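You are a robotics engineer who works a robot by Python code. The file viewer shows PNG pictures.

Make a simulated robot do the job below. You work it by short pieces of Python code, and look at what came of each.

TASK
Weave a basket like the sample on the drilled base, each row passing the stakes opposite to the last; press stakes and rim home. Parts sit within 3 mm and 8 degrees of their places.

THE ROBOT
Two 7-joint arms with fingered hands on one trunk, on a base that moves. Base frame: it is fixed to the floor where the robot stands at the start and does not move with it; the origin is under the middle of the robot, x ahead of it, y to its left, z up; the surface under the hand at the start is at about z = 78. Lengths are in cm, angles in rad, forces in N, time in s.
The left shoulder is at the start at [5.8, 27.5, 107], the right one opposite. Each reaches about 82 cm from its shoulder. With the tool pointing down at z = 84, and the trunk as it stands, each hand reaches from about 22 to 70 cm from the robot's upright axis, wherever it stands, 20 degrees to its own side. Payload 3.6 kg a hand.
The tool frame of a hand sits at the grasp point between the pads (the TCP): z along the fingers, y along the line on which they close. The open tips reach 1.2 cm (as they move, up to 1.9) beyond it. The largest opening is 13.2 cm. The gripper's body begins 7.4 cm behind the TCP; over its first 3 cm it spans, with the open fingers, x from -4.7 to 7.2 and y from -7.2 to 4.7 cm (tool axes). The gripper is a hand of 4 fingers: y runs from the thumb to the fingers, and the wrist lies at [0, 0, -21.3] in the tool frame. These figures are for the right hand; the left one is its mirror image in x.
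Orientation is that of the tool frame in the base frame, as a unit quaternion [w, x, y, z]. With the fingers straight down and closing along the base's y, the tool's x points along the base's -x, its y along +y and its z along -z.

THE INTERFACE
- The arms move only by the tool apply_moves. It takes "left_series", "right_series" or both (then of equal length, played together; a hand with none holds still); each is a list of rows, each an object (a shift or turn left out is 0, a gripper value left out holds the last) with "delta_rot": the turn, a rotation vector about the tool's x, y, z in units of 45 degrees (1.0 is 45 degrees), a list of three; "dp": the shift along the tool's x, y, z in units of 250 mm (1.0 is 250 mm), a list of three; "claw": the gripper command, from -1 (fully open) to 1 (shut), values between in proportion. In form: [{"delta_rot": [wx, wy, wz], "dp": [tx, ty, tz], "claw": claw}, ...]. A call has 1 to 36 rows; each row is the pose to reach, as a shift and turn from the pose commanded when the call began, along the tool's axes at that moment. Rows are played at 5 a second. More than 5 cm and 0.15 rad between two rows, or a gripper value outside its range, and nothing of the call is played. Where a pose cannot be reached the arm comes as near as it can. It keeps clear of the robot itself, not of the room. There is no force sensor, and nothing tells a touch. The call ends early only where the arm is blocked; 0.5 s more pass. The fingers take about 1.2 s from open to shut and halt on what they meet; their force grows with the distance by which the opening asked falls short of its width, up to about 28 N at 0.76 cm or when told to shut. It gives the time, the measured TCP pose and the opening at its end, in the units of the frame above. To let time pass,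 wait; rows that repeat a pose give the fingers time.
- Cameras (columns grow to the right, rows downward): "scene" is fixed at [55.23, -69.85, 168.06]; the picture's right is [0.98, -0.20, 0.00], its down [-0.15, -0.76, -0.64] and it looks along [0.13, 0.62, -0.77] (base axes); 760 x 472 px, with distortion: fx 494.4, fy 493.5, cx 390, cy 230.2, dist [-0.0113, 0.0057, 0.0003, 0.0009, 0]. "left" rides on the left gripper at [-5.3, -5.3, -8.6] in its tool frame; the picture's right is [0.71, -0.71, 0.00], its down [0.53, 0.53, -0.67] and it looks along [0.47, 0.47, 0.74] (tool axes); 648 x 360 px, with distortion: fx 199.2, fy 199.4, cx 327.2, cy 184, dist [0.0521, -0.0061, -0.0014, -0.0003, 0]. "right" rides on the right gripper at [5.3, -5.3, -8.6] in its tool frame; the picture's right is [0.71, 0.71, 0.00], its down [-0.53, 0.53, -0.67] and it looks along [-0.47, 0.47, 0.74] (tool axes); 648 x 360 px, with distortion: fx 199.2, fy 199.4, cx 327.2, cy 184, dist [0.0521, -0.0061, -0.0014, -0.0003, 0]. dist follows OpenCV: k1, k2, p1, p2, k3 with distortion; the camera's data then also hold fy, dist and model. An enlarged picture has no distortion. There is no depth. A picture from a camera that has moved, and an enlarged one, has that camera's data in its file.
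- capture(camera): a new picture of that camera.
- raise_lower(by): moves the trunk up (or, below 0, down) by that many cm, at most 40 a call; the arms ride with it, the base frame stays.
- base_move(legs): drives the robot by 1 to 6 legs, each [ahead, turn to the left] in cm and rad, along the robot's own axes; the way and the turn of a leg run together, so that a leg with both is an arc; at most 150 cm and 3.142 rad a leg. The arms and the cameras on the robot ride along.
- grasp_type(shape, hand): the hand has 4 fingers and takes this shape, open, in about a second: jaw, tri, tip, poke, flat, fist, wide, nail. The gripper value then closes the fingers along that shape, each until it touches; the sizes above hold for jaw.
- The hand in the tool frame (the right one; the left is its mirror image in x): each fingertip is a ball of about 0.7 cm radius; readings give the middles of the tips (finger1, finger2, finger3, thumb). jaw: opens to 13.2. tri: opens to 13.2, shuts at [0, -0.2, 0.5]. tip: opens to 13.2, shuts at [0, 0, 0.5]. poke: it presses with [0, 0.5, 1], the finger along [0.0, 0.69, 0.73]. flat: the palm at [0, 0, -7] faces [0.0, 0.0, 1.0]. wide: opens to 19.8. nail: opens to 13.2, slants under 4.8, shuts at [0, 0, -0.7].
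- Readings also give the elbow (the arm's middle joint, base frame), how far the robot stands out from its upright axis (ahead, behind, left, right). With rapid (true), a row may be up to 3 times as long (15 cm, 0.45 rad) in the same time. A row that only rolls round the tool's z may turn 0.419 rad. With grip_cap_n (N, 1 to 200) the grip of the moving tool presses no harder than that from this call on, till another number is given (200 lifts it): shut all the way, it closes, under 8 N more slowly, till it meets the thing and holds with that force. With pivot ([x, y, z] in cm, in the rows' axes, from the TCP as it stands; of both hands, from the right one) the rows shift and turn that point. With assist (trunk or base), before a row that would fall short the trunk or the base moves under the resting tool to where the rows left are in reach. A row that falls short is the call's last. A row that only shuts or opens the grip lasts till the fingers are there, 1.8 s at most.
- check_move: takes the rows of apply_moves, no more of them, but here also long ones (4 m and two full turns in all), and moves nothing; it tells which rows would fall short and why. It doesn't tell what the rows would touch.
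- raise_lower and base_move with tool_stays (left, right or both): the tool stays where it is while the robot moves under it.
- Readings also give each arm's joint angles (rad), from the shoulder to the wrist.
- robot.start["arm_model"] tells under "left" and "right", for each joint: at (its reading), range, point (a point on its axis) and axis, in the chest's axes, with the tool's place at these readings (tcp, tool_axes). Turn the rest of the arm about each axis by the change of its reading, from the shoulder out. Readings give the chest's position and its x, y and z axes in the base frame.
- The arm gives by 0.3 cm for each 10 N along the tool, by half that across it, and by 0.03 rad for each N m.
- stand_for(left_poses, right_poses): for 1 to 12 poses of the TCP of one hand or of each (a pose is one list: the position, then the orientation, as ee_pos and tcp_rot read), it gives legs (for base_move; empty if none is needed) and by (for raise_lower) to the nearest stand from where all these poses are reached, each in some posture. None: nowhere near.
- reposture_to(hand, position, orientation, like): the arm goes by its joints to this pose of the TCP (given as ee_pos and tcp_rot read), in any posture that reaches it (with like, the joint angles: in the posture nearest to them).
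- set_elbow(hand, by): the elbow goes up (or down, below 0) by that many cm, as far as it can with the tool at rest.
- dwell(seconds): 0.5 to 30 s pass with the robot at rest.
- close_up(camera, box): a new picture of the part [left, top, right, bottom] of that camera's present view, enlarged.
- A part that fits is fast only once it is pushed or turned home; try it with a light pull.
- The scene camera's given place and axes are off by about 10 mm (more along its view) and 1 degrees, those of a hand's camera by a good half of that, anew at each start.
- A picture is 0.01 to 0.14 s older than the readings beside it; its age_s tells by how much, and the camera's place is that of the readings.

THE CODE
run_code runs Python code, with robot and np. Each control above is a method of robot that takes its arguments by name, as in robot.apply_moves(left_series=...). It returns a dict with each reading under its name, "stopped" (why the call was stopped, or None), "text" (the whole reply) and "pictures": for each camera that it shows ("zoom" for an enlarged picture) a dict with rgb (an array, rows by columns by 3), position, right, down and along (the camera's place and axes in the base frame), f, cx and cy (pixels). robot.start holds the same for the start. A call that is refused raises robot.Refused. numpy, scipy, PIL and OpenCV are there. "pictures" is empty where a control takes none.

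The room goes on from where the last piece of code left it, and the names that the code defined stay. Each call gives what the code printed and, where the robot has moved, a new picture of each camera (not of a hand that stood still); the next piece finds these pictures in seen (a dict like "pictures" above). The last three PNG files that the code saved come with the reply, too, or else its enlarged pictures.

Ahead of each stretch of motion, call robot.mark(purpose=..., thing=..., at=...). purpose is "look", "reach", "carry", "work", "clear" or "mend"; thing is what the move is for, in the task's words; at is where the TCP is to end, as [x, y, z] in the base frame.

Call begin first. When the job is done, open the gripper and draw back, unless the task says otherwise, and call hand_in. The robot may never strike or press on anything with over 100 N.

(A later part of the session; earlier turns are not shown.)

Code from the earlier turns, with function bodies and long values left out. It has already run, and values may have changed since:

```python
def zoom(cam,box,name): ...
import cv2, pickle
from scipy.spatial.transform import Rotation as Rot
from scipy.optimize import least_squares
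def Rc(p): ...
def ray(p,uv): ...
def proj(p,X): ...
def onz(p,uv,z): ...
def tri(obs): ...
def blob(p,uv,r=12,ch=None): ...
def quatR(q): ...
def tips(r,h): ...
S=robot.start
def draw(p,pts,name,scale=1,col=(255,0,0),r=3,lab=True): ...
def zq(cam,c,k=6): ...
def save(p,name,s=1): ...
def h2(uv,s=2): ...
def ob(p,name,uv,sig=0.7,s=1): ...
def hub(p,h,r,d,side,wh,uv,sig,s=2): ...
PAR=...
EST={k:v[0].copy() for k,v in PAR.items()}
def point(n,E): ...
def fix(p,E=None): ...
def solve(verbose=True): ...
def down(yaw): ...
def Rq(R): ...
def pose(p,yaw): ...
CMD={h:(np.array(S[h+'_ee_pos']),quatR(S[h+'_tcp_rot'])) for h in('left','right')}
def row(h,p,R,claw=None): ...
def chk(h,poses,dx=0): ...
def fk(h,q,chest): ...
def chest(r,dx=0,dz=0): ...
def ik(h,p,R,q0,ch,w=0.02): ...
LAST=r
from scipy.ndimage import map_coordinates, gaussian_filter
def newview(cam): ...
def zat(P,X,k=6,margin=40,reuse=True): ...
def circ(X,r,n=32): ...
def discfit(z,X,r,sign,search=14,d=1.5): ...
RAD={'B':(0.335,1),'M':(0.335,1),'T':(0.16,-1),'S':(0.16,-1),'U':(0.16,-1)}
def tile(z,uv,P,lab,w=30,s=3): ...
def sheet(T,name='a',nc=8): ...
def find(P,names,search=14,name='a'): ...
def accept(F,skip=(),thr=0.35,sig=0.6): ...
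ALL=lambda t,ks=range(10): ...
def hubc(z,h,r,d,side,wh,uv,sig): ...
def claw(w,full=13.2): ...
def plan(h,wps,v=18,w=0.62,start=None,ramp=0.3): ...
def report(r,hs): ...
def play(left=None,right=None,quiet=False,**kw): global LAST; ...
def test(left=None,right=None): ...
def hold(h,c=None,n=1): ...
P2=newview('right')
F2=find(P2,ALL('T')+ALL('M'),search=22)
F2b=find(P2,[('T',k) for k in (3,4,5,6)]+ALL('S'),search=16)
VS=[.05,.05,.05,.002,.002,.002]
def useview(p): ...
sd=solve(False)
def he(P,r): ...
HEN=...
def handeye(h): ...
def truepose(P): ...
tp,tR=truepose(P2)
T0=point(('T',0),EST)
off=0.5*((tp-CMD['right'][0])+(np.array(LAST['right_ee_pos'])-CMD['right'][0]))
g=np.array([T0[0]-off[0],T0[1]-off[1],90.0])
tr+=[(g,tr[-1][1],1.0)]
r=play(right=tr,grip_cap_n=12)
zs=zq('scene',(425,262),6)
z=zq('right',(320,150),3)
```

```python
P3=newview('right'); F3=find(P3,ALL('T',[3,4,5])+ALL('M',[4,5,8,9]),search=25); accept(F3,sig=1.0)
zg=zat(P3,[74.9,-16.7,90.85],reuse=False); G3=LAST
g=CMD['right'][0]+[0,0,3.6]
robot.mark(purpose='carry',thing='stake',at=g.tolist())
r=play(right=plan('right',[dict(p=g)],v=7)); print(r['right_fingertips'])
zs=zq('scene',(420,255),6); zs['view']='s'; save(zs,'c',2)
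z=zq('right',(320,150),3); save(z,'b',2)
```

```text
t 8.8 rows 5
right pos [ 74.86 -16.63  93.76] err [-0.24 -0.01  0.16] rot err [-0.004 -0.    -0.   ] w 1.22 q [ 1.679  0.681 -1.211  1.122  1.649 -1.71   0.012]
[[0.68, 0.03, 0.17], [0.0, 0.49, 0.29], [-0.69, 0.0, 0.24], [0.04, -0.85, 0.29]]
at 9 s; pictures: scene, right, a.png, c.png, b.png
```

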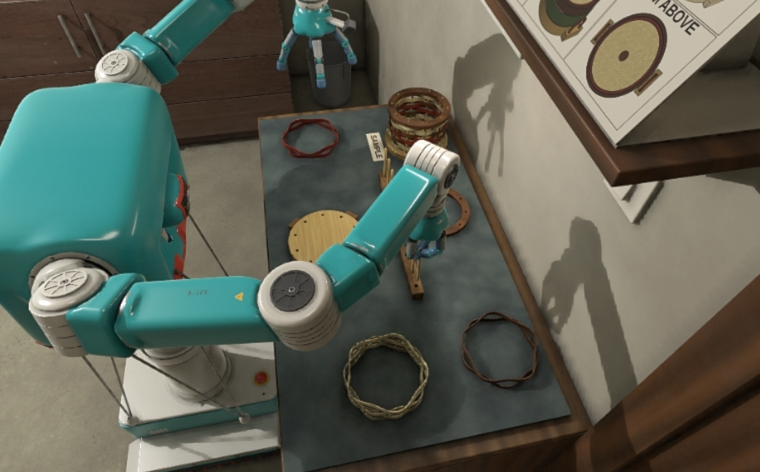

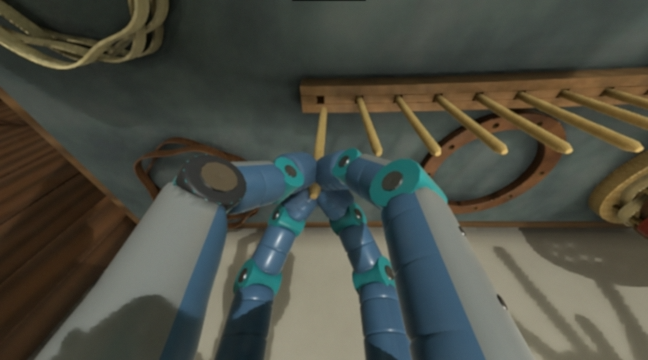

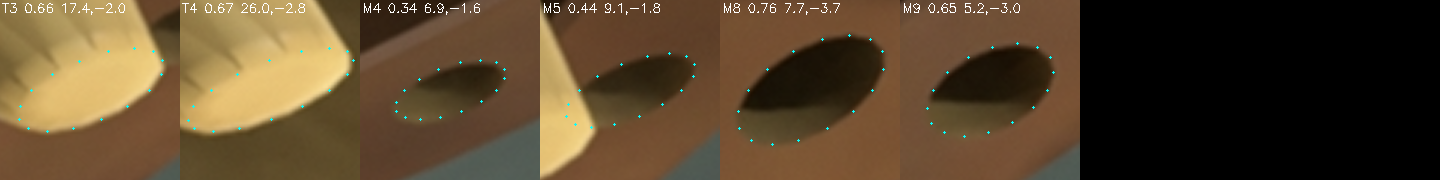

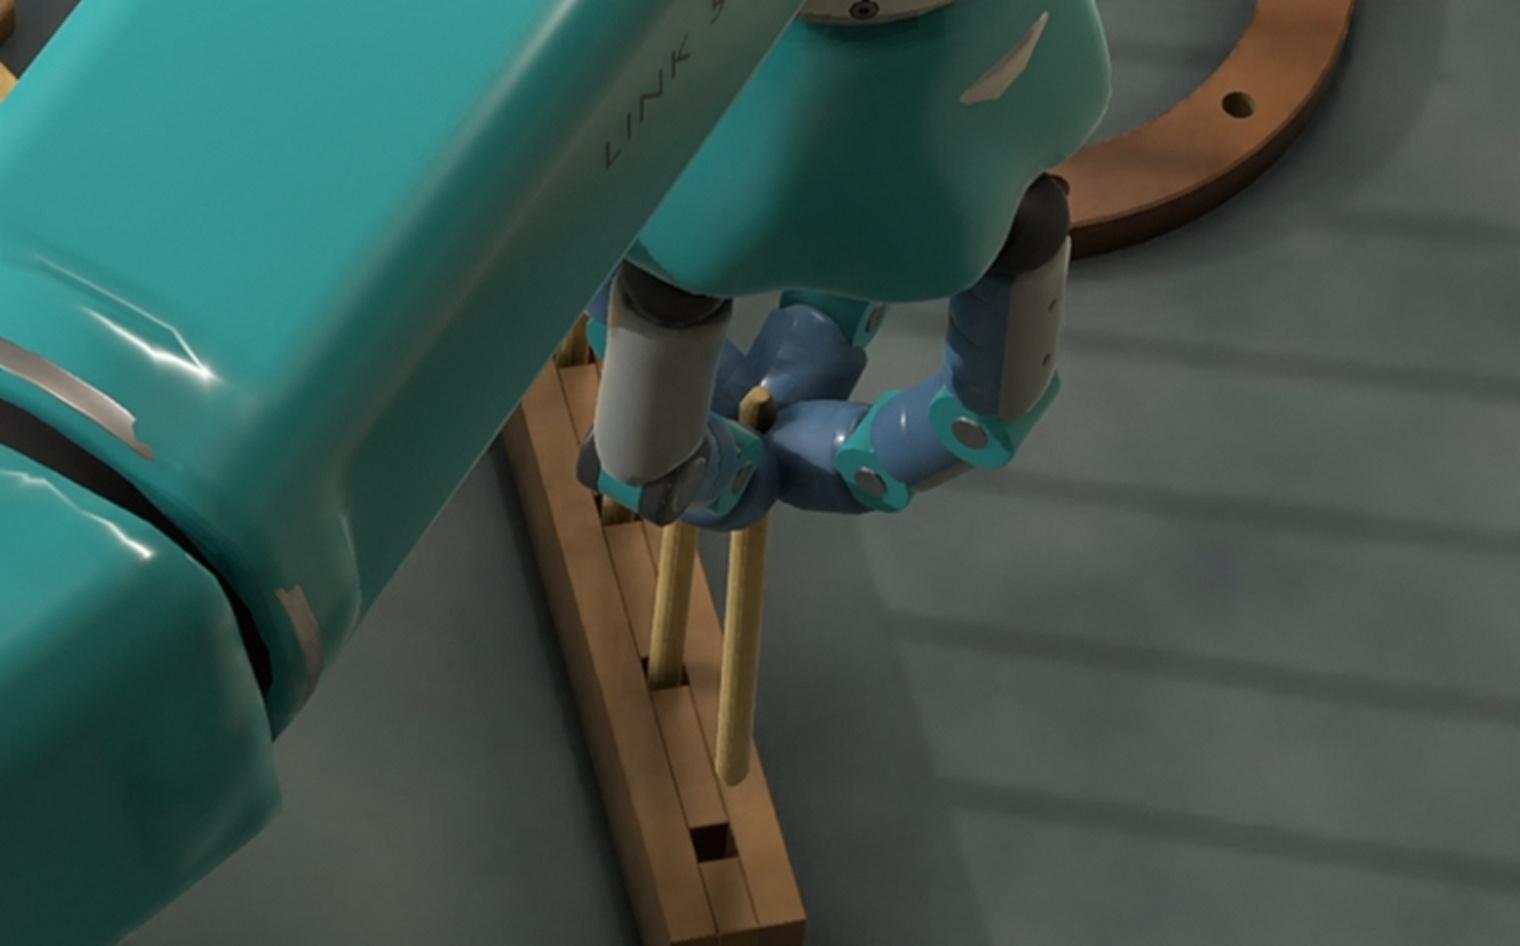

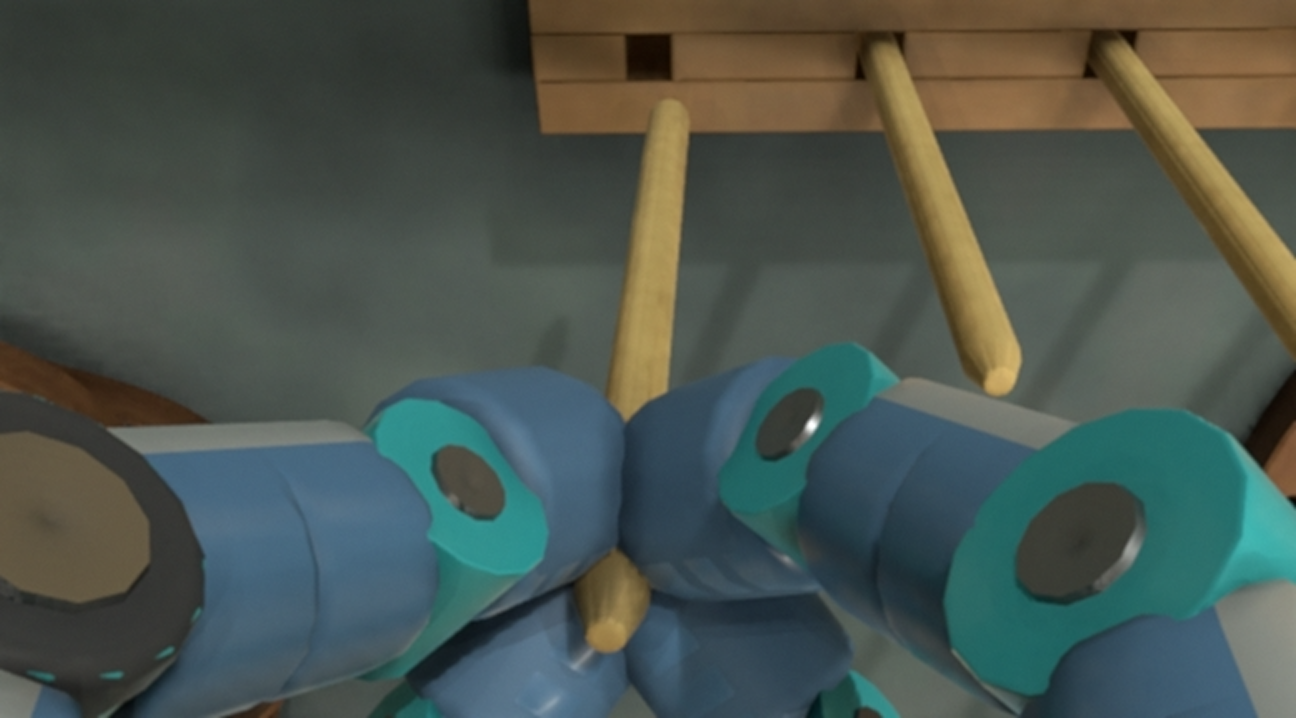

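```python
P4=newview('right'); F4=find(P4,ALL('T',[1,3,4,5])+ALL('M',[4,5,8,9]),search=25); accept(F4,sig=1.0); ob(dict(z,view=P4['view']),('K',1),(541,134),0.8,2)
sd=solve(False)
for k in PAR:
    if k in('scene','right','B','R','Tz','tz') or k[0]=='V': print(k,EST[k],sd[k][:6])
print(truepose(P3)[0],G3['right_ee_pos'],truepose(P4)[0],LAST['right_ee_pos'],CMD['right'][0])
z['view']=P4['view']
top=tri([(fix(zs),h2((761,395))),(fix(z),h2((606,634)))]); bot=tri([(fix(zs),h2((731,778))),(fix(z),h2((671,112)))]); print(top,bot,top[0]-bot[0])
zb=zat(P4,bot[0]+[0,0,1.5],reuse=False)
a=cv2.resize(zs['rgb'][330:420,320:410],None,fx=8,fy=8,interpolation=cv2.INTER_CUBIC)
uv=proj(fix(zb),bot[0])[0].astype(int); print(uv)
b=cv2.resize(zb['rgb'][uv[1]-30:uv[1]+60,uv[0]-45:uv[0]+45],None,fx=8,fy=8,interpolation=cv2.INTER_CUBIC)
save(np.hstack([a,b]),'b')
```

```text
rms 0.4194635001298103
scene [ 0.44  -0.457  0.698 -0.007  0.028 -0.016] [0.101 0.143 0.171 0.001 0.001 0.001]
right [ 0.425 -0.3    1.6    0.004  0.007  0.008] [0.029 0.131 0.147 0.001 0.001 0.001]
B [58.439 -0.593 81.102 -1.567] [0.03  0.052 0.203 0.001]
R [6.996] [0.01]
Tz [90.911] [0.199]
tz [79.344] [0.206]
Vr1 [ 0.102  0.002 -0.106 -0.001 -0.001 -0.001] [0.034 0.028 0.034 0.001 0.001 0.001]
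Vv0 [-0.029  0.035  0.018  0.002  0.002  0.001] [0.038 0.031 0.033 0.001 0.001 0.001]
Vl2 [ 0.  0. -0.  0. -0. -0.] [0.05  0.05  0.05  0.002 0.002 0.002]
Vr3 [-0.151 -0.048 -0.01  -0.     0.001 -0.001] [0.033 0.027 0.031 0.001 0.001 0.001]
Vr4 [-0.007  0.001  0.041 -0.    -0.001  0.   ] [0.035 0.028 0.033 0.001 0.001 0.001]
Vr5 [ 0.06   0.056  0.11  -0.    -0.     0.002] [0.032 0.027 0.032 0.001 0.001 0.001]
[ 74.903 -16.703  90.144] [74.89, -16.8, 90.17] [ 74.933 -16.661  93.741] [74.86, -16.63, 93.76] [ 75.1  -16.62  93.6 ]
(array([ 74.755, -16.791,  94.601]), [0.018008276969062986, 0.018008276969061682]) (array([ 75.284, -16.378,  83.105]), [0.008381037645335003, 0.008381037645325766]) [-0.528 -0.413 11.495]
[324 136]
at 9 s; pictures: a.png, b.png
```

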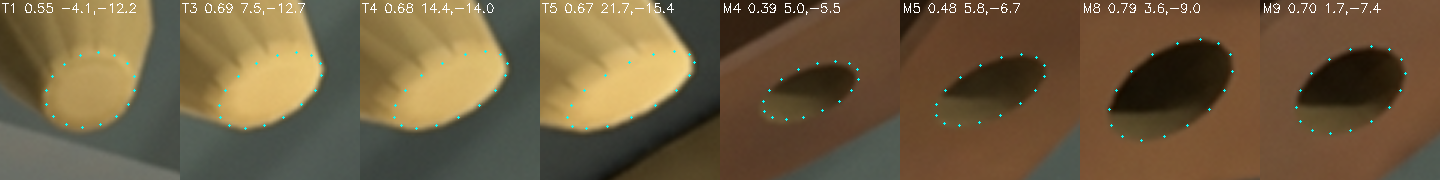

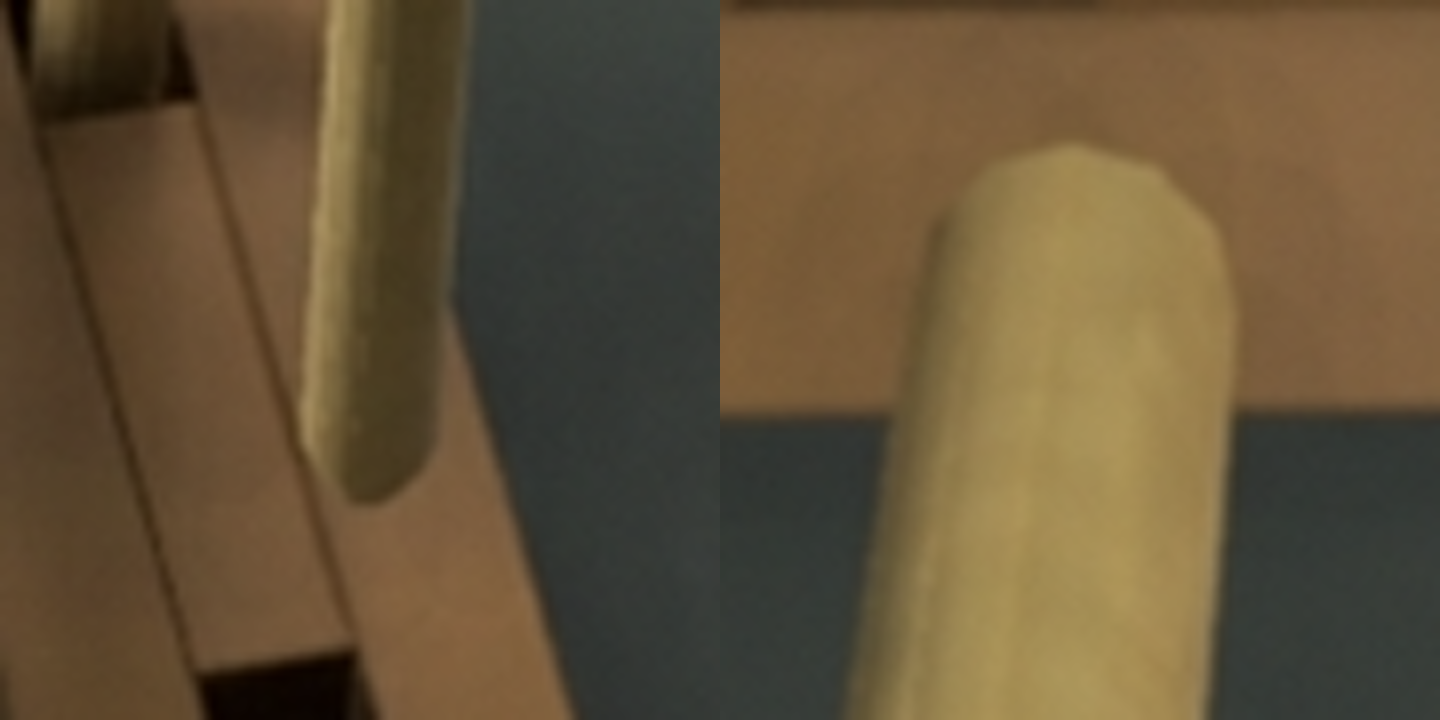

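```python
VS[:3]=[.08,.08,.08]
PAR['R']=(np.array([7.0]),[0.003])
from scipy.spatial import ConvexHull
SL=[11.6,0.3,0.15,0.5]
def stake_hull(f,top,d,L=None,r=None):
    L=L or SL[0]; r=r or SL[1]
    e1=np.cross(d,[0,1,0]);e1/=np.linalg.norm(e1);e2=np.cross(d,e1)
    a=np.linspace(0,2*np.pi,48,endpoint=False);C=np.outer(np.cos(a),e1)+np.outer(np.sin(a),e2)
    P=np.vstack([top+d*s+C*rr for s,rr in[(0,SL[2]),(SL[3],r),(L-SL[3],r),(L,SL[2])]])
    uv=proj(f,P); return uv,ConvexHull(uv)
def hull_samples(uv,H,step=4):
    V=uv[H.vertices]; V2=np.vstack([V,V[:1]]); s=np.r_[0,np.cumsum(np.linalg.norm(np.diff(V2,axis=0),axis=1))]
    t=np.arange(0,s[-1],step); I=lambda t:np.c_[np.interp(t%s[-1],s,V2[:,0]),np.interp(t%s[-1],s,V2[:,1])]
    P=I(t); T=I(t+1.5)-I(t-1.5); n=np.c_[T[:,1],-T[:,0]]; n/=np.linalg.norm(n,axis=1)[:,None]
    return P,n
def prof(img,P,n,ts):
    Q=P[:,None,:]+n[:,None,:]*ts[None,:,None]
    return np.stack([map_coordinates(img[...,c],[Q[...,1],Q[...,0]],order=1,mode='nearest') for c in range(3)],-1)
def stake_edges(z,top,d,win,L=None,r=None):
    uv,H=stake_hull(fix(z),top,d,L,r); P,n=hull_samples(uv,H,3)
    h,w=z['rgb'].shape[:2]; m=(P[:,0]>win+3)&(P[:,0]<w-win-3)&(P[:,1]>win+3)&(P[:,1]<h-win-3); P,n=P[m],n[m]
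    img=gaussian_filter(z['rgb'].astype(float),(0.8,0.8,0)); ts=np.arange(-win-4,win+4.01,.25); A=prof(img,P,n,ts)
    G=np.linalg.norm(A[:,8:]-A[:,:-8],axis=2)[:,12:-12]; tt=ts[16:-16]
    ins=A[:,4:4+len(tt)]; ok=(ins[...,0]>ins[...,2]*1.25)&(ins[...,1]>ins[...,2]*1.15)&(ins[...,1]>0.72*ins[...,0])
    G=G*ok*np.exp(-0.5*(tt/(1.5*win))**2); k=G.argmax(1); good=(G.max(1)>9)&(k>0)&(k<len(tt)-1)
    return (P+n*tt[k][:,None])[good]
def fit_stake(zs_,top,d,freeL=False,prior=None,wins=(10,5,3),name='b'):
    x=np.r_[top,d[0]/-d[2],d[1]/-d[2],SL[0],SL[1]]; x0=x.copy()
    un=lambda x:(x[:3],np.array([x[3],x[4],-1])/np.linalg.norm([x[3],x[4],1]))
    fs=[fix(z) for z in zs_]
    for win in wins:
        E=[stake_edges(z,*un(x),win if z['cam']!='scene' else min(win,3),x[5],x[6]) for z in zs_]
        def res(x):
            o=[]
            for f,e in zip(fs,E):
                uv,H=stake_hull(f,*un(x),x[5],x[6]); o.append((e@H.equations[:,:2].T+H.equations[:,2]).max(1)/0.7)
            o.append([(x[5]-SL[0])/(1 if freeL else .002),(x[6]-SL[1])/0.01])
            if prior: o.append(prior(*un(x)))
            return np.concatenate(o)
        nE=sum(map(len,E))
        def res2(x):
            r=res(x); r[:nE]=np.sign(r[:nE])*np.sqrt(np.log1p((r[:nE]/1.5)**2))*1.5; return r
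        s=least_squares(res2,x,x_scale=[.02,.02,.02,.002,.002,.02,.01],diff_step=None); x=s.x
    T=[]
    for z,f,e in zip(zs_,fs,E):
        im=z['rgb'].copy(); uv,H=stake_hull(f,*un(x),x[5],x[6]); P,_=hull_samples(uv,H,5)
        c=int(np.clip(np.median(e[:,0]),100,im.shape[1]-100)); im=cv2.resize(im[:359,c-100:c+100] if z['cam']!='scene' else im[80:439,c-100:c+100],None,fx=2,fy=2,interpolation=cv2.INTER_CUBIC)
        o=np.array([c-100,0 if z['cam']!='scene' else 80])
        for q in P: cv2.circle(im,tuple(int(round(a)) for a in (q-o)*2+.5),1,(0,255,255),-1)
        for q in e: cv2.circle(im,tuple(int(round(a)) for a in (q-o)*2+.5),1,(255,0,0),-1)
        T.append(im)
    if name: save(np.hstack(T),name)
    t,dd=un(x); r=res(x)[:nE]
    print('stake top',t,'bot',t+dd*x[5],'L %.3f r %.3f'%(x[5],x[6]),'n',[len(e) for e in E],'med px %.2f'%(np.median(np.abs(r))*.7))
    return t,dd,x[5]
zt=zat(P4,top[0],reuse=False)
d0=bot[0]-top[0]; d0/=np.linalg.norm(d0)
st=fit_stake([zb,zt,zs],top[0],d0,freeL=True)
tp,tR=truepose(P4); print('in tool',tR.T@(st[0]-tp),tR.T@st[1], 'pinch',tR.T@(st[0]+st[1]*1.3-tp))
```

```text
stake top [ 74.705 -16.781  94.68 ] bot [ 75.285 -16.351  83.015] L 11.687 r 0.275 n [157, 56, 108] med px 0.32
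in tool [ 0.075 -0.248 -0.938] [-0.007  0.064  0.998] pinch [ 0.066 -0.165  0.36 ]
at 9 s; pictures: b.png
```

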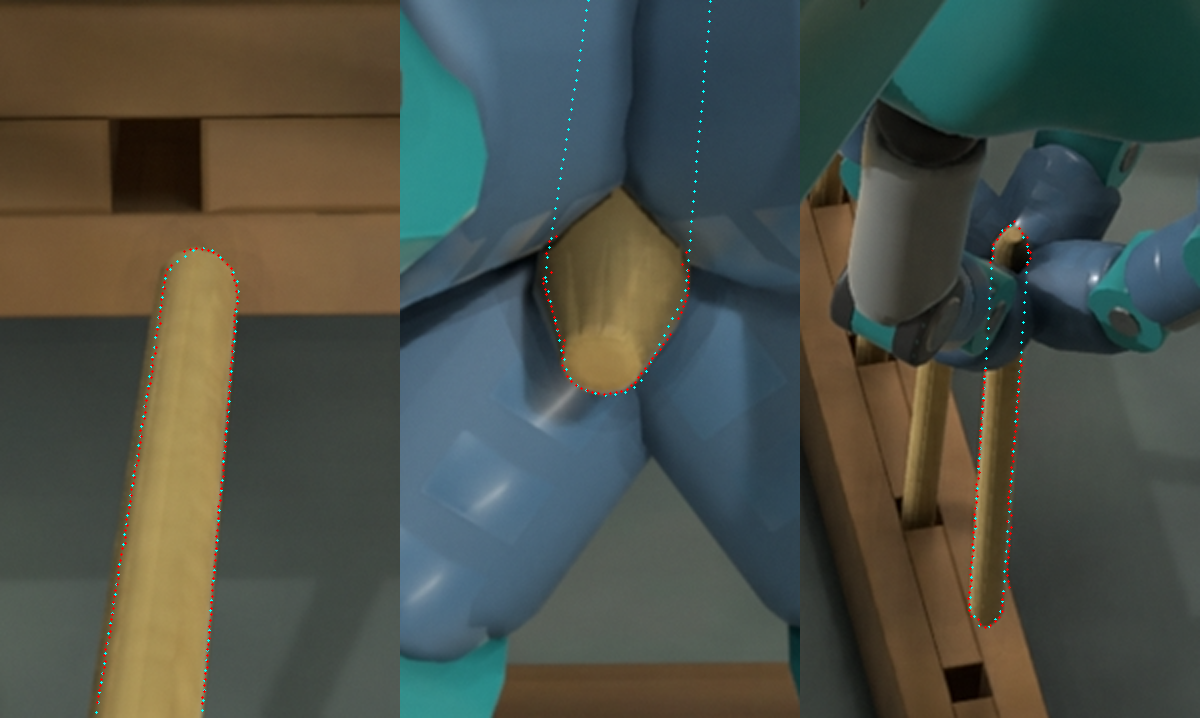

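```python
LUMW=[0.25]
def feat(rgb,lw,s=0.8):
    a=np.log(gaussian_filter(rgb.astype(float),(s,s,0))+6)
    return np.stack([a[...,0]-a[...,2],2*(a[...,0]-a[...,1]),lw*a.mean(2)],-1)*100
def stake_edges(z,top,d,win,L=None,r=None):
    uv,H=stake_hull(fix(z),top,d,L,r); P,n=hull_samples(uv,H,3)
    h,w=z['rgb'].shape[:2]; m=(P[:,0]>win+3)&(P[:,0]<w-win-3)&(P[:,1]>win+3)&(P[:,1]<h-win-3); P,n=P[m],n[m]
    img=gaussian_filter(z['rgb'].astype(float),(0.8,0.8,0)); ts=np.arange(-win-4,win+4.01,.25); A=prof(img,P,n,ts); Fe=prof(feat(z['rgb'],LUMW[0]),P,n,ts)
    G=np.linalg.norm(Fe[:,8:]-Fe[:,:-8],axis=2)[:,12:-12]; tt=ts[16:-16]
    ins=A[:,4:4+len(tt)]; ok=(ins[...,0]>ins[...,2]*1.25)&(ins[...,1]>ins[...,2]*1.15)&(ins[...,1]>0.72*ins[...,0])
    G=G*ok*np.exp(-0.5*(tt/(1.5*win))**2); k=G.argmax(1); good=(G.max(1)>7)&(k>0)&(k<len(tt)-1)
    return (P+n*tt[k][:,None])[good]
st=fit_stake([zb,zt,zs],top[0],d0,freeL=True)
tp,tR=truepose(P4); print('in tool',tR.T@(st[0]-tp),tR.T@st[1], 'pinch',tR.T@(st[0]+st[1]*1.3-tp))
st2=fit_stake([zb,zt],top[0],d0,name='c')
```

```text
stake top [ 74.697 -16.782  94.687] bot [ 75.272 -16.378  83.051] L 11.658 r 0.302 n [161, 59, 105] med px 0.28
in tool [ 0.08  -0.255 -0.945] [-0.008  0.062  0.998] pinch [ 0.069 -0.174  0.352]
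stake top [ 75.084 -16.816  94.32 ] bot [ 75.39  -16.382  82.733] L 11.600 r 0.313 n [160, 59] med px 0.29
at 9 s; pictures: b.png, c.png
```

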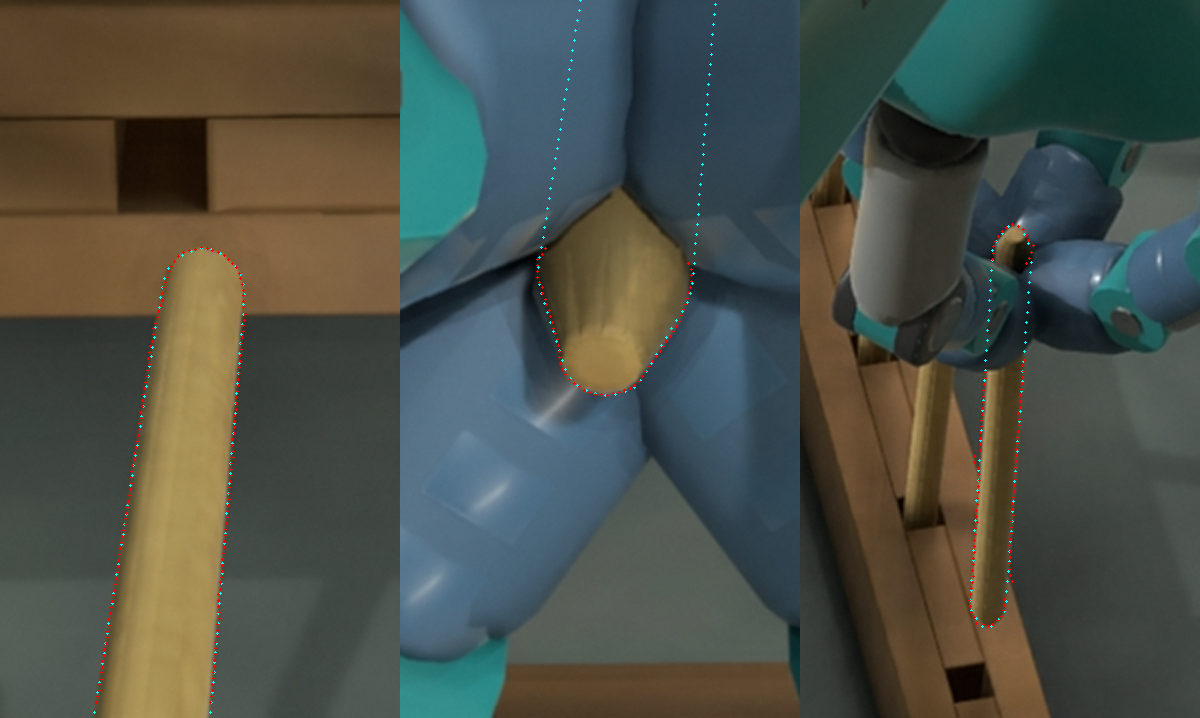

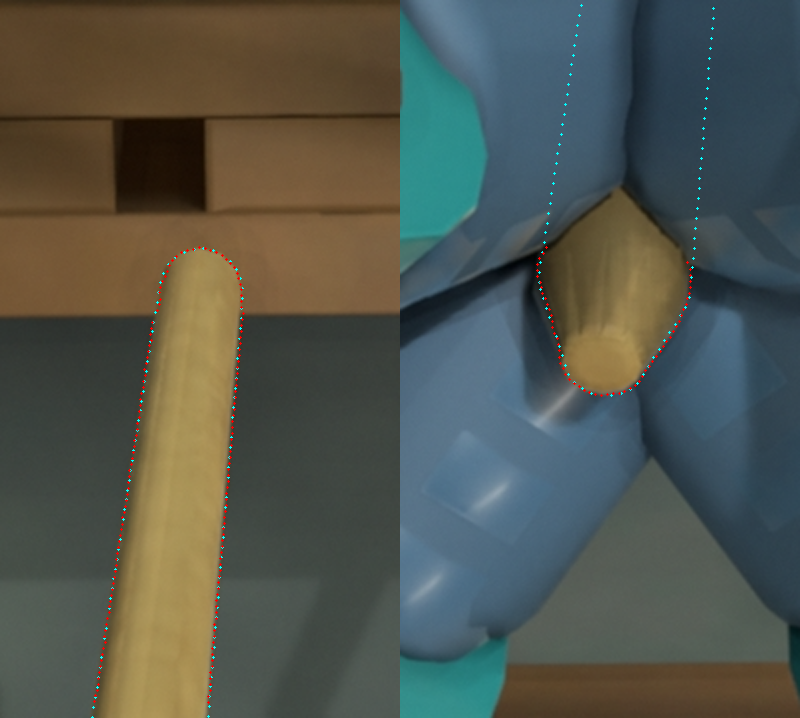

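```python
SL[0]=11.64
PINCH={'right':np.array([0.069,-0.174,0.35]),'left':np.array([-0.069,-0.174,0.35])}
HELD={'right':(tR.T@(st[0]-tp),tR.T@st[1])}
def upright(h,yaw):
    R=down(yaw); d=R@HELD[h][1]; ax=np.cross(d,[0,0,-1]); return Rot.from_rotvec(ax/np.linalg.norm(ax)*np.arcsin(np.linalg.norm(ax))).as_matrix()@R
def tipoff(h): return HELD[h][0]+HELD[h][1]*11.6
R=upright('right',-45); H=point(('B',8),EST); goal=H+[0,0,0.7]-R@tipoff('right')
print(goal)
tr=plan('right',[dict(p=goal+[0,0,1.3],R=R,b=1.3),dict(p=goal,v=6)])
if test(right=tr):
    robot.mark(purpose='carry',thing='stake',at=goal.tolist())
    r=play(right=tr)
    P5=newview('right'); F5=find(P5,ALL('B'),search=25)
    z=zat(P5,H+[0,0,1],k=4,reuse=False); save(z,'b',2)
```

```text
[51.983 -2.695 92.442]
t 11.2 rows 10
right pos [51.66 -2.83 92.68] err [-0.323 -0.135  0.238] rot err [-0.    -0.001  0.001] w 1.21 q [ 1.733  0.553 -1.185  1.88   1.799 -1.663  0.916]
at 11 s; pictures: scene, right, a.png, b.png
```

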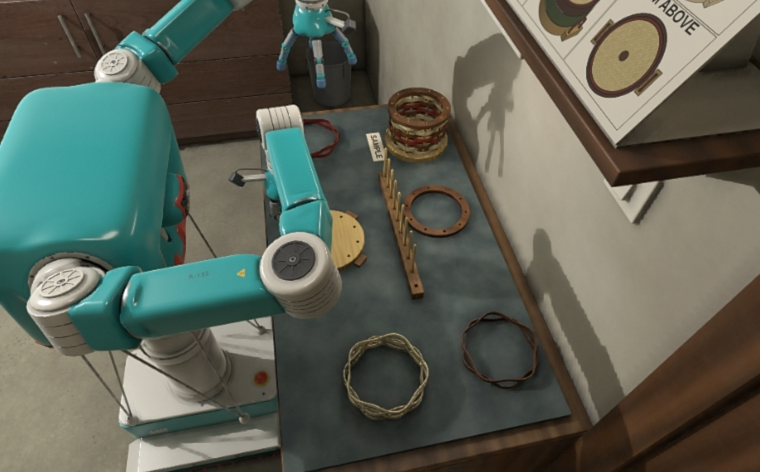

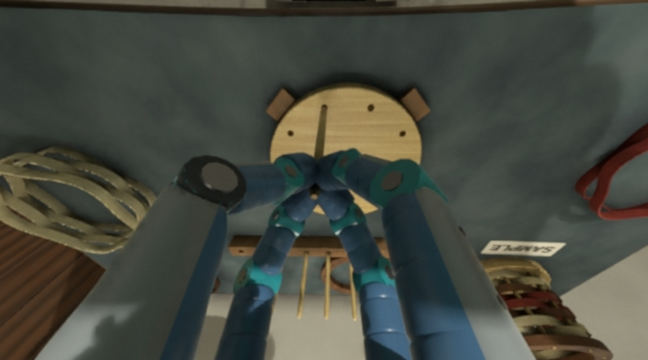

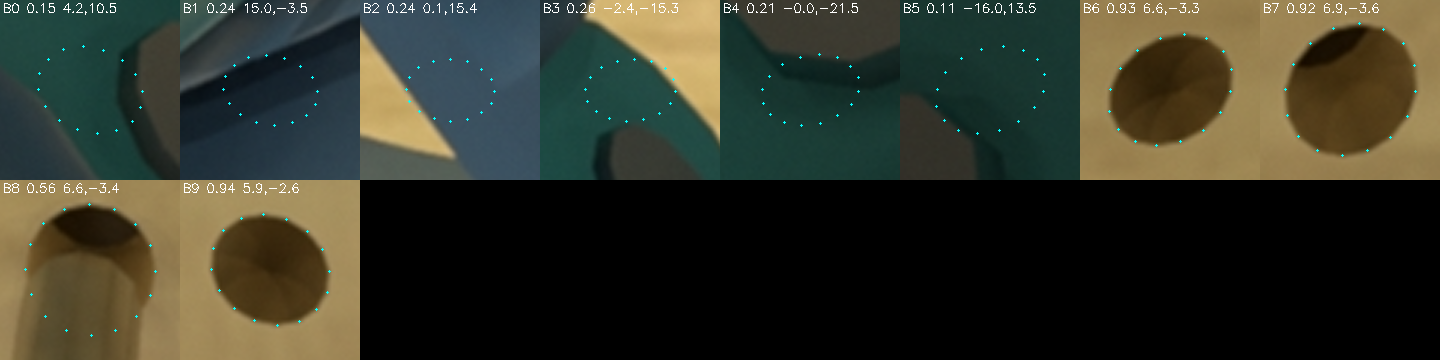

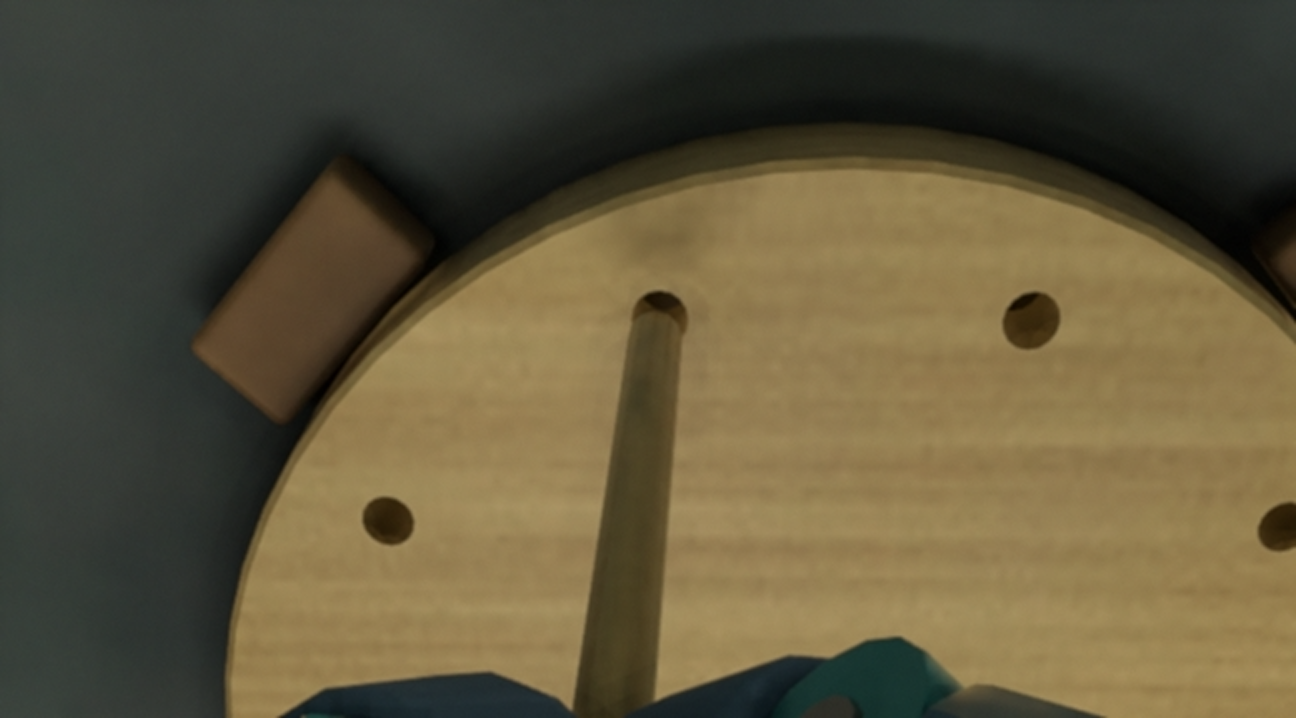

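```python
def resect(P,F,thr=0.5,skip=(),keep=True):
    G=[(z,n,uv) for z,n,uv,sc,s in F if sc>thr and '%s%d'%n[:2] not in skip]
    key='V'+P['view']; X=[point(n,EST) for _,n,_ in G]
    def res(x):
        E=dict(EST); E[key]=x
        return np.r_[np.concatenate([(proj(fix(z,E),Xi)[0]-uv)/0.7 for (z,n,uv),Xi in zip(G,X)]),x/np.array(VS)]
    s=least_squares(res,np.zeros(6),loss='soft_l1',f_scale=2); EST[key]=s.x
    if keep: accept(F,skip=skip,thr=thr,sig=0.8)
    print('resect',len(G),s.x,'max px %.1f'%(np.abs(s.fun[:-6]).max()*.7))
    return truepose(P)
def pinch_prior(P):
    tp,tR=truepose(P); X=tp+tR@PINCH[P['cam']]
    return lambda t,d: np.cross(X-t,d)/0.01
F5b=find(P5,ALL('T',[3,4,5]),search=25,name='c')
tp,tR=resect(P5,F5+F5b); print(tp,tp-CMD['right'][0],Rot.from_matrix(tR@CMD['right'][1].T).as_rotvec())
t0,d0=tp+tR@HELD['right'][0],tR@HELD['right'][1]; print('predicted tip-hole',t0+d0*11.6-H,d0)
zb=zat(P5,H+[0,0,2.2],reuse=False); zt=zat(P5,t0,reuse=False); LUMW[0]=1.0
st=fit_stake([zb,zt],t0,d0,prior=pinch_prior(P5),wins=(5,3,3)); print(st[0]+st[1]*11.6-H,st[1])
```

```text
resect 7 [-0.092  0.032  0.012 -0.001 -0.001  0.001] max px 0.3
[51.75  -2.672 92.684] [-0.233  0.023  0.242] [-0.    -0.001 -0.002]
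predicted tip-hole [-0.227  0.019  0.942] [ 0.001 -0.    -1.   ]
stake top [51.57  -2.741 93.658] bot [51.524 -2.773 82.018] L 11.640 r 0.289 n [164, 55] med px 0.25
[-0.27   0.01   0.955] [-0.004 -0.003 -1.   ]
at 11 s; pictures: c.png, b.png
```

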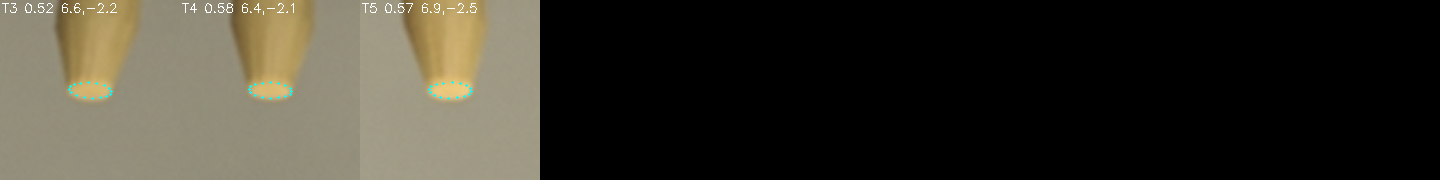

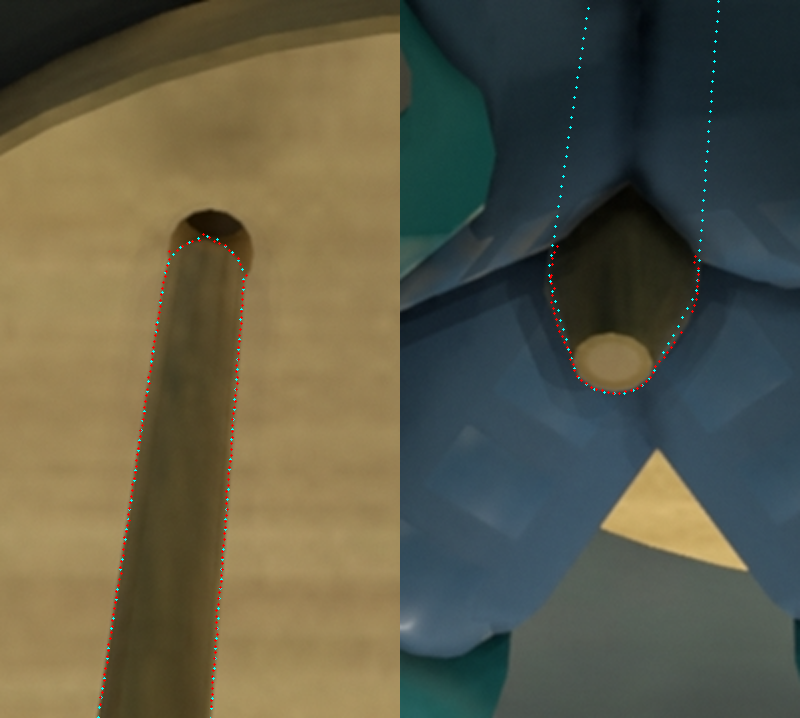

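```python
HELD['right']=(tR.T@(st[0]-tp),tR.T@st[1])
OFF={'right':tp-CMD['right'][0]}
c=CMD['right'][0]+[0.255,-0.012,0]
g=c+[0,0,-0.95-0.6]
robot.mark(purpose='work',thing='stake',at=g.tolist())
r=play(right=plan('right',[dict(p=c+[0,0,-0.35],b=0.15),dict(p=g)],v=2))
def look_hole(h,k,names=None,skip=(),wins=(5,3,3),fit=True):
    P=newview(h); F=find(P,names or [('B',j) for j in range(10) if j!=k and j not in DONE],search=25)
    tp,tR=resect(P,F,thr=0.8,skip=skip); H=point(('B',k),EST)
    t0,d0=tp+tR@HELD[h][0],tR@HELD[h][1]
    print('true',tp,'true-cmd',tp-CMD[h][0],'rot',Rot.from_matrix(tR@CMD[h][1].T).as_rotvec(),'\npredicted tip-hole',t0+d0*11.6-H,d0)
    zb=zat(P,H+[0,0,2.2],reuse=False); zt=zat(P,t0,reuse=False)
    return P,tp,tR,zb,zt,t0,d0
DONE=[]
P,tp,tR,zb,zt,t0,d0=look_hole('right',8)
ims=[]
for z in(zb,zt):
    uv,Hh=stake_hull(fix(z),t0,d0); Q,_=hull_samples(uv,Hh,8); im=cv2.resize(z['rgb'][:,224:424],None,fx=2,fy=2,interpolation=cv2.INTER_CUBIC)
    for q in Q: cv2.circle(im,tuple(int(round(a)) for a in (q-[224,0])*2+.5),1,(0,255,255),-1)
    ims.append(im)
save(np.hstack(ims),'b')
```

```text
t 12.9 rows 6
right pos [52.19 -2.82 91.15] err [-0.048 -0.113  0.258] rot err [ 0.002 -0.    -0.001] w 1.22 q [ 1.705  0.55  -1.206  1.88   1.766 -1.646  0.908]
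resect 3 [-0.072 -0.013 -0.077  0.    -0.001  0.   ] max px 0.2
true [52.071 -2.764 91.183] true-cmd [-0.168 -0.057  0.291] rot [ 0.002 -0.001 -0.001] 
predicted tip-hole [ 0.049 -0.061 -0.546] [-0.004 -0.001 -1.   ]
at 13 s; pictures: scene, right, a.png, b.png
```

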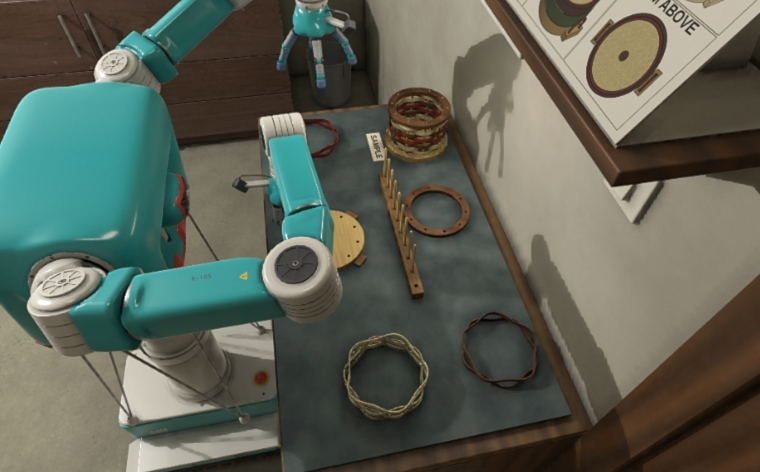

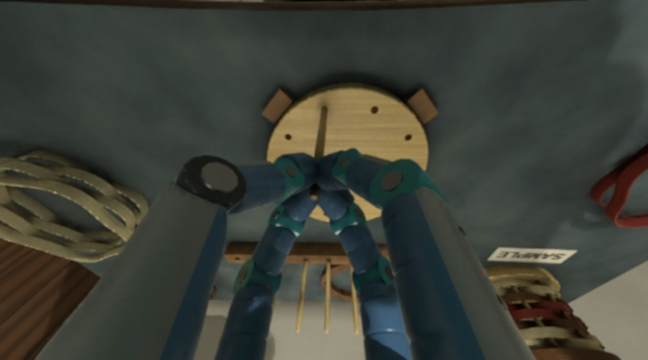

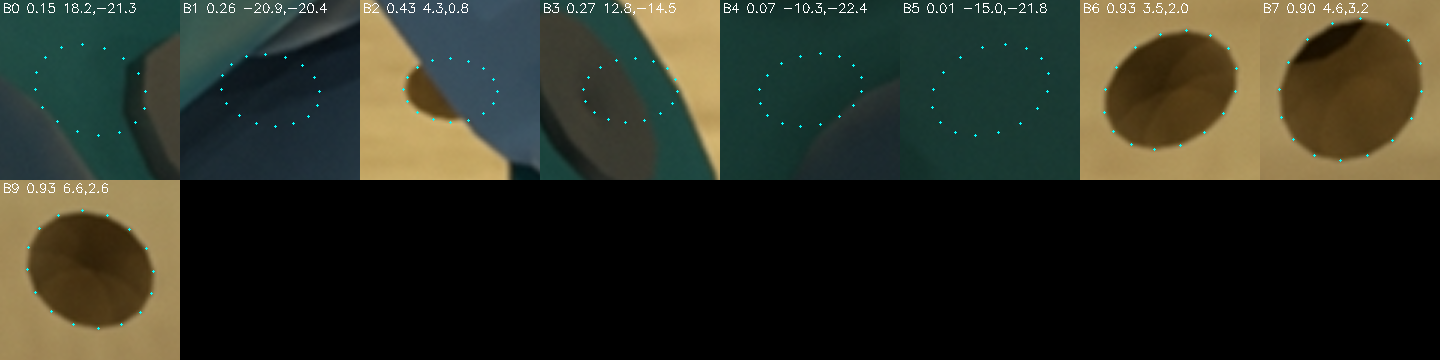

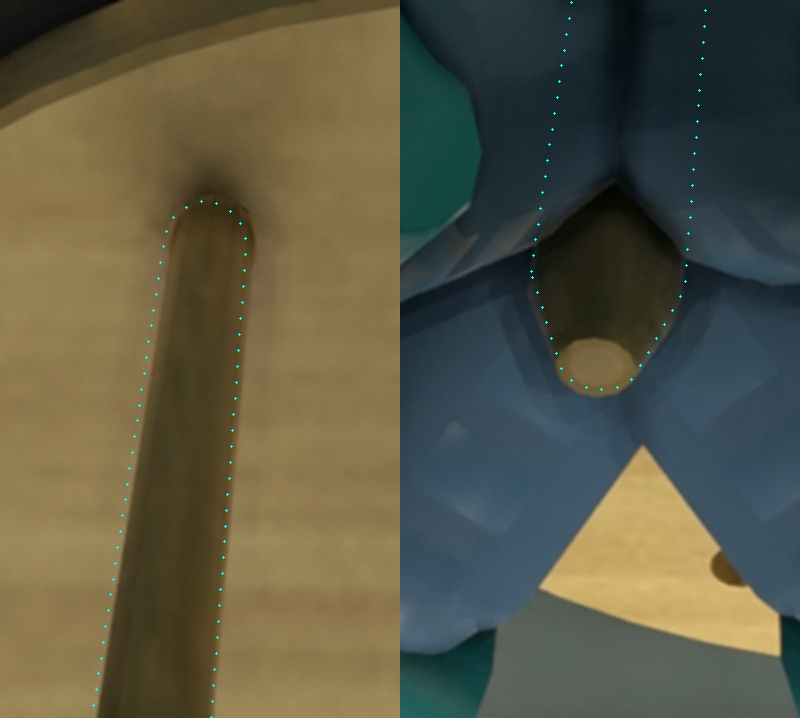

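```python
g=CMD['right'][0]+[-0.02,0.03,-1.35]
robot.mark(purpose='work',thing='stake',at=g.tolist())
r=play(right=plan('right',[dict(p=g)],v=1.8),grip_cap_n=25); print(r['right_fingertips'])
def top_height(P,k,zt,guess):
    H=point(('B',k),EST); LUM=LUMW[0]
    uv,sc,s,C=discfit(zt,[H[0],H[1],guess],0.15,-1,search=45)
    o,d=ray(fix(zt),uv); t=np.dot(H[:2]-o[:2],d[:2])/np.dot(d[:2],d[:2]); X=o+t*d
    print('top disc score %.2f'%sc,'top',X,'lateral',X[:2]-H[:2],'above base %.3f'%(X[2]-H[2]),'sample %.3f'%(EST['S'][2]-H[2]))
    return X
def overlay(zz,t0,d0,name='b'):
    ims=[]
    for z in zz:
        uv,Hh=stake_hull(fix(z),t0,d0); Q,_=hull_samples(uv,Hh,8); im=cv2.resize(z['rgb'][:359,224:424],None,fx=2,fy=2,interpolation=cv2.INTER_CUBIC)
        for q in Q: cv2.circle(im,tuple(int(round(a)) for a in (q-[224,0])*2+.5),1,(0,255,255),-1)
        ims.append(im)
    save(np.hstack(ims),name)
P,tp,tR,zb,zt,t0,d0=look_hole('right',8)
X=top_height(P,8,zt,91.3); overlay([zb,zt],X,np.array([0,0,-1.]))
```

```text
t 14.6 rows 6
right pos [52.05 -2.74 90.16] err [-0.168 -0.063  0.618] rot err [ 0.002 -0.    -0.001] w 1.28 q [ 1.689  0.545 -1.218  1.888  1.745 -1.634  0.913]
[[0.63, 0.02, 0.24], [-0.03, 0.36, 0.12], [-0.62, -0.07, 0.21], [-0.07, -0.93, 0.25]]
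resect 3 [-0.064  0.14   0.076 -0.001 -0.    -0.002] max px 0.3
true [51.987 -2.709 90.153] true-cmd [-0.231 -0.032  0.611] rot [ 0.001 -0.001 -0.001] 
predicted tip-hole [-0.03  -0.015 -1.576] [-0.004 -0.002 -1.   ]
top disc score 0.66 top [51.778 -2.894 91.218] lateral [-0.016 -0.111] above base 10.116 sample 10.164
at 15 s; pictures: scene, right, a.png, b.png
```

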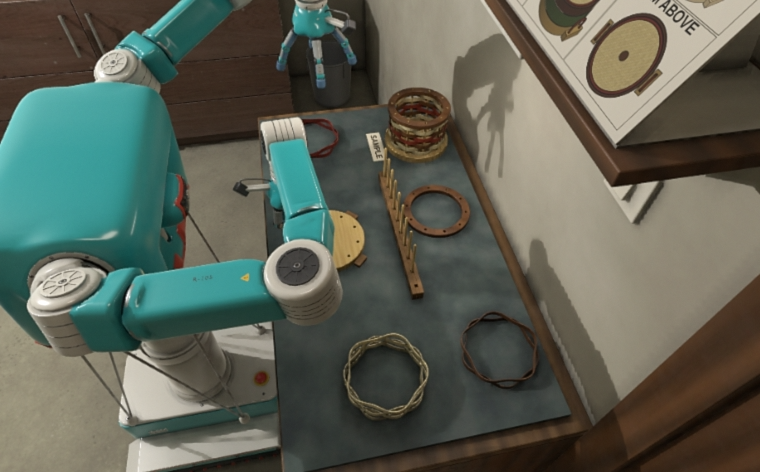

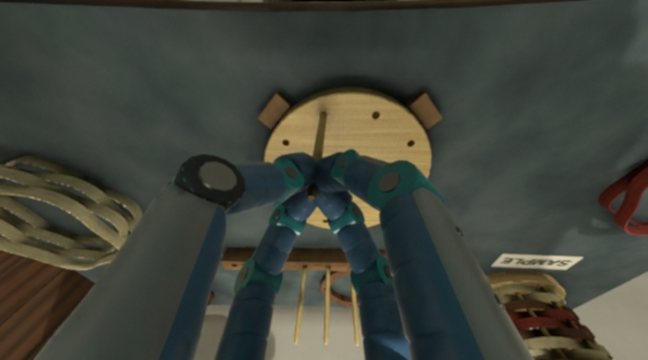

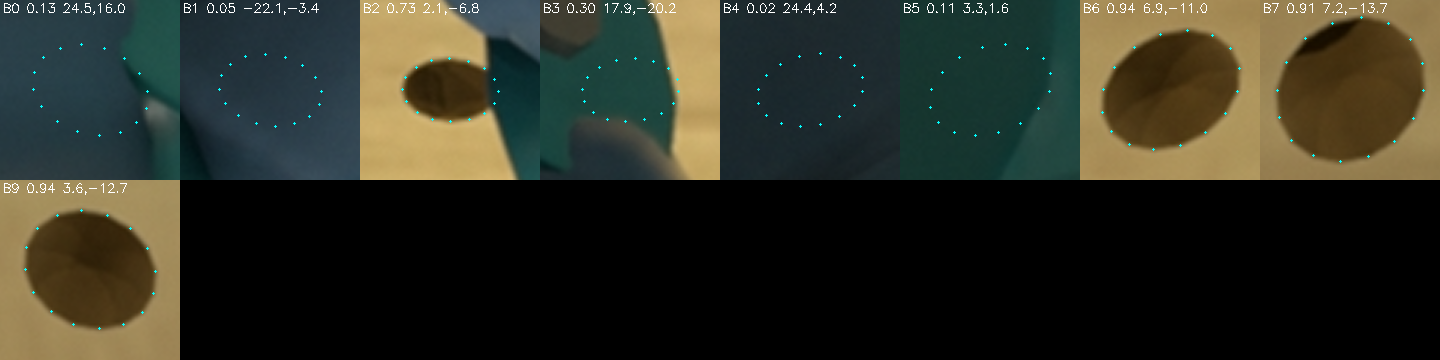

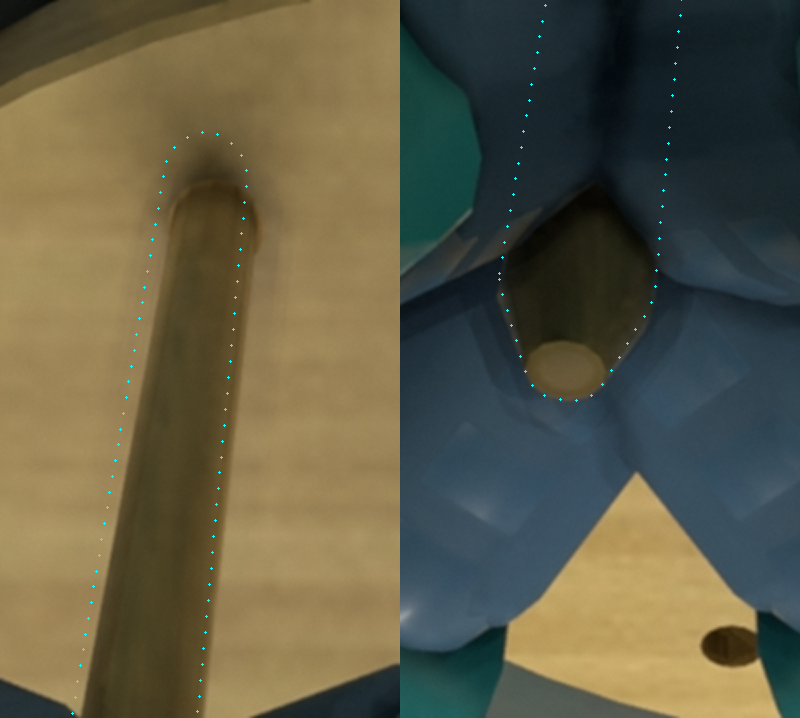

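```python
g=CMD['right'][0]+[0.08,0.11,-0.4]
robot.mark(purpose='work',thing='stake',at=g.tolist())
r=play(right=plan('right',[dict(p=g)],v=1.5)); print(r['right_fingertips'])
P,tp,tR,zb,zt,t0,d0=look_hole('right',8)
X=top_height(P,8,zt,91.3); overlay([zb,zt],X,np.array([0,0,-1.]))
```

```text
t 15.7 rows 3
right pos [52.23 -2.57 89.87] err [-0.068 -0.003  0.728] rot err [ 0.003 -0.003 -0.001] w 1.38 q [ 1.686  0.539 -1.222  1.88   1.74  -1.632  0.908]
[[0.61, -0.02, 0.08], [-0.03, 0.36, 0.12], [-0.65, 0.02, 0.12], [-0.07, -0.93, 0.25]]
resect 4 [-0.131  0.015  0.041  0.001  0.    -0.003] max px 0.5
true [52.14  -2.591 90.003] true-cmd [-0.159 -0.024  0.861] rot [ 0.001 -0.     0.002] 
predicted tip-hole [ 0.118  0.109 -1.726] [-0.004 -0.001 -1.   ]
top disc score 0.49 top [51.796 -2.771 91.331] lateral [0.002 0.012] above base 10.229 sample 10.164
at 16 s; pictures: scene, a.png, b.png
```

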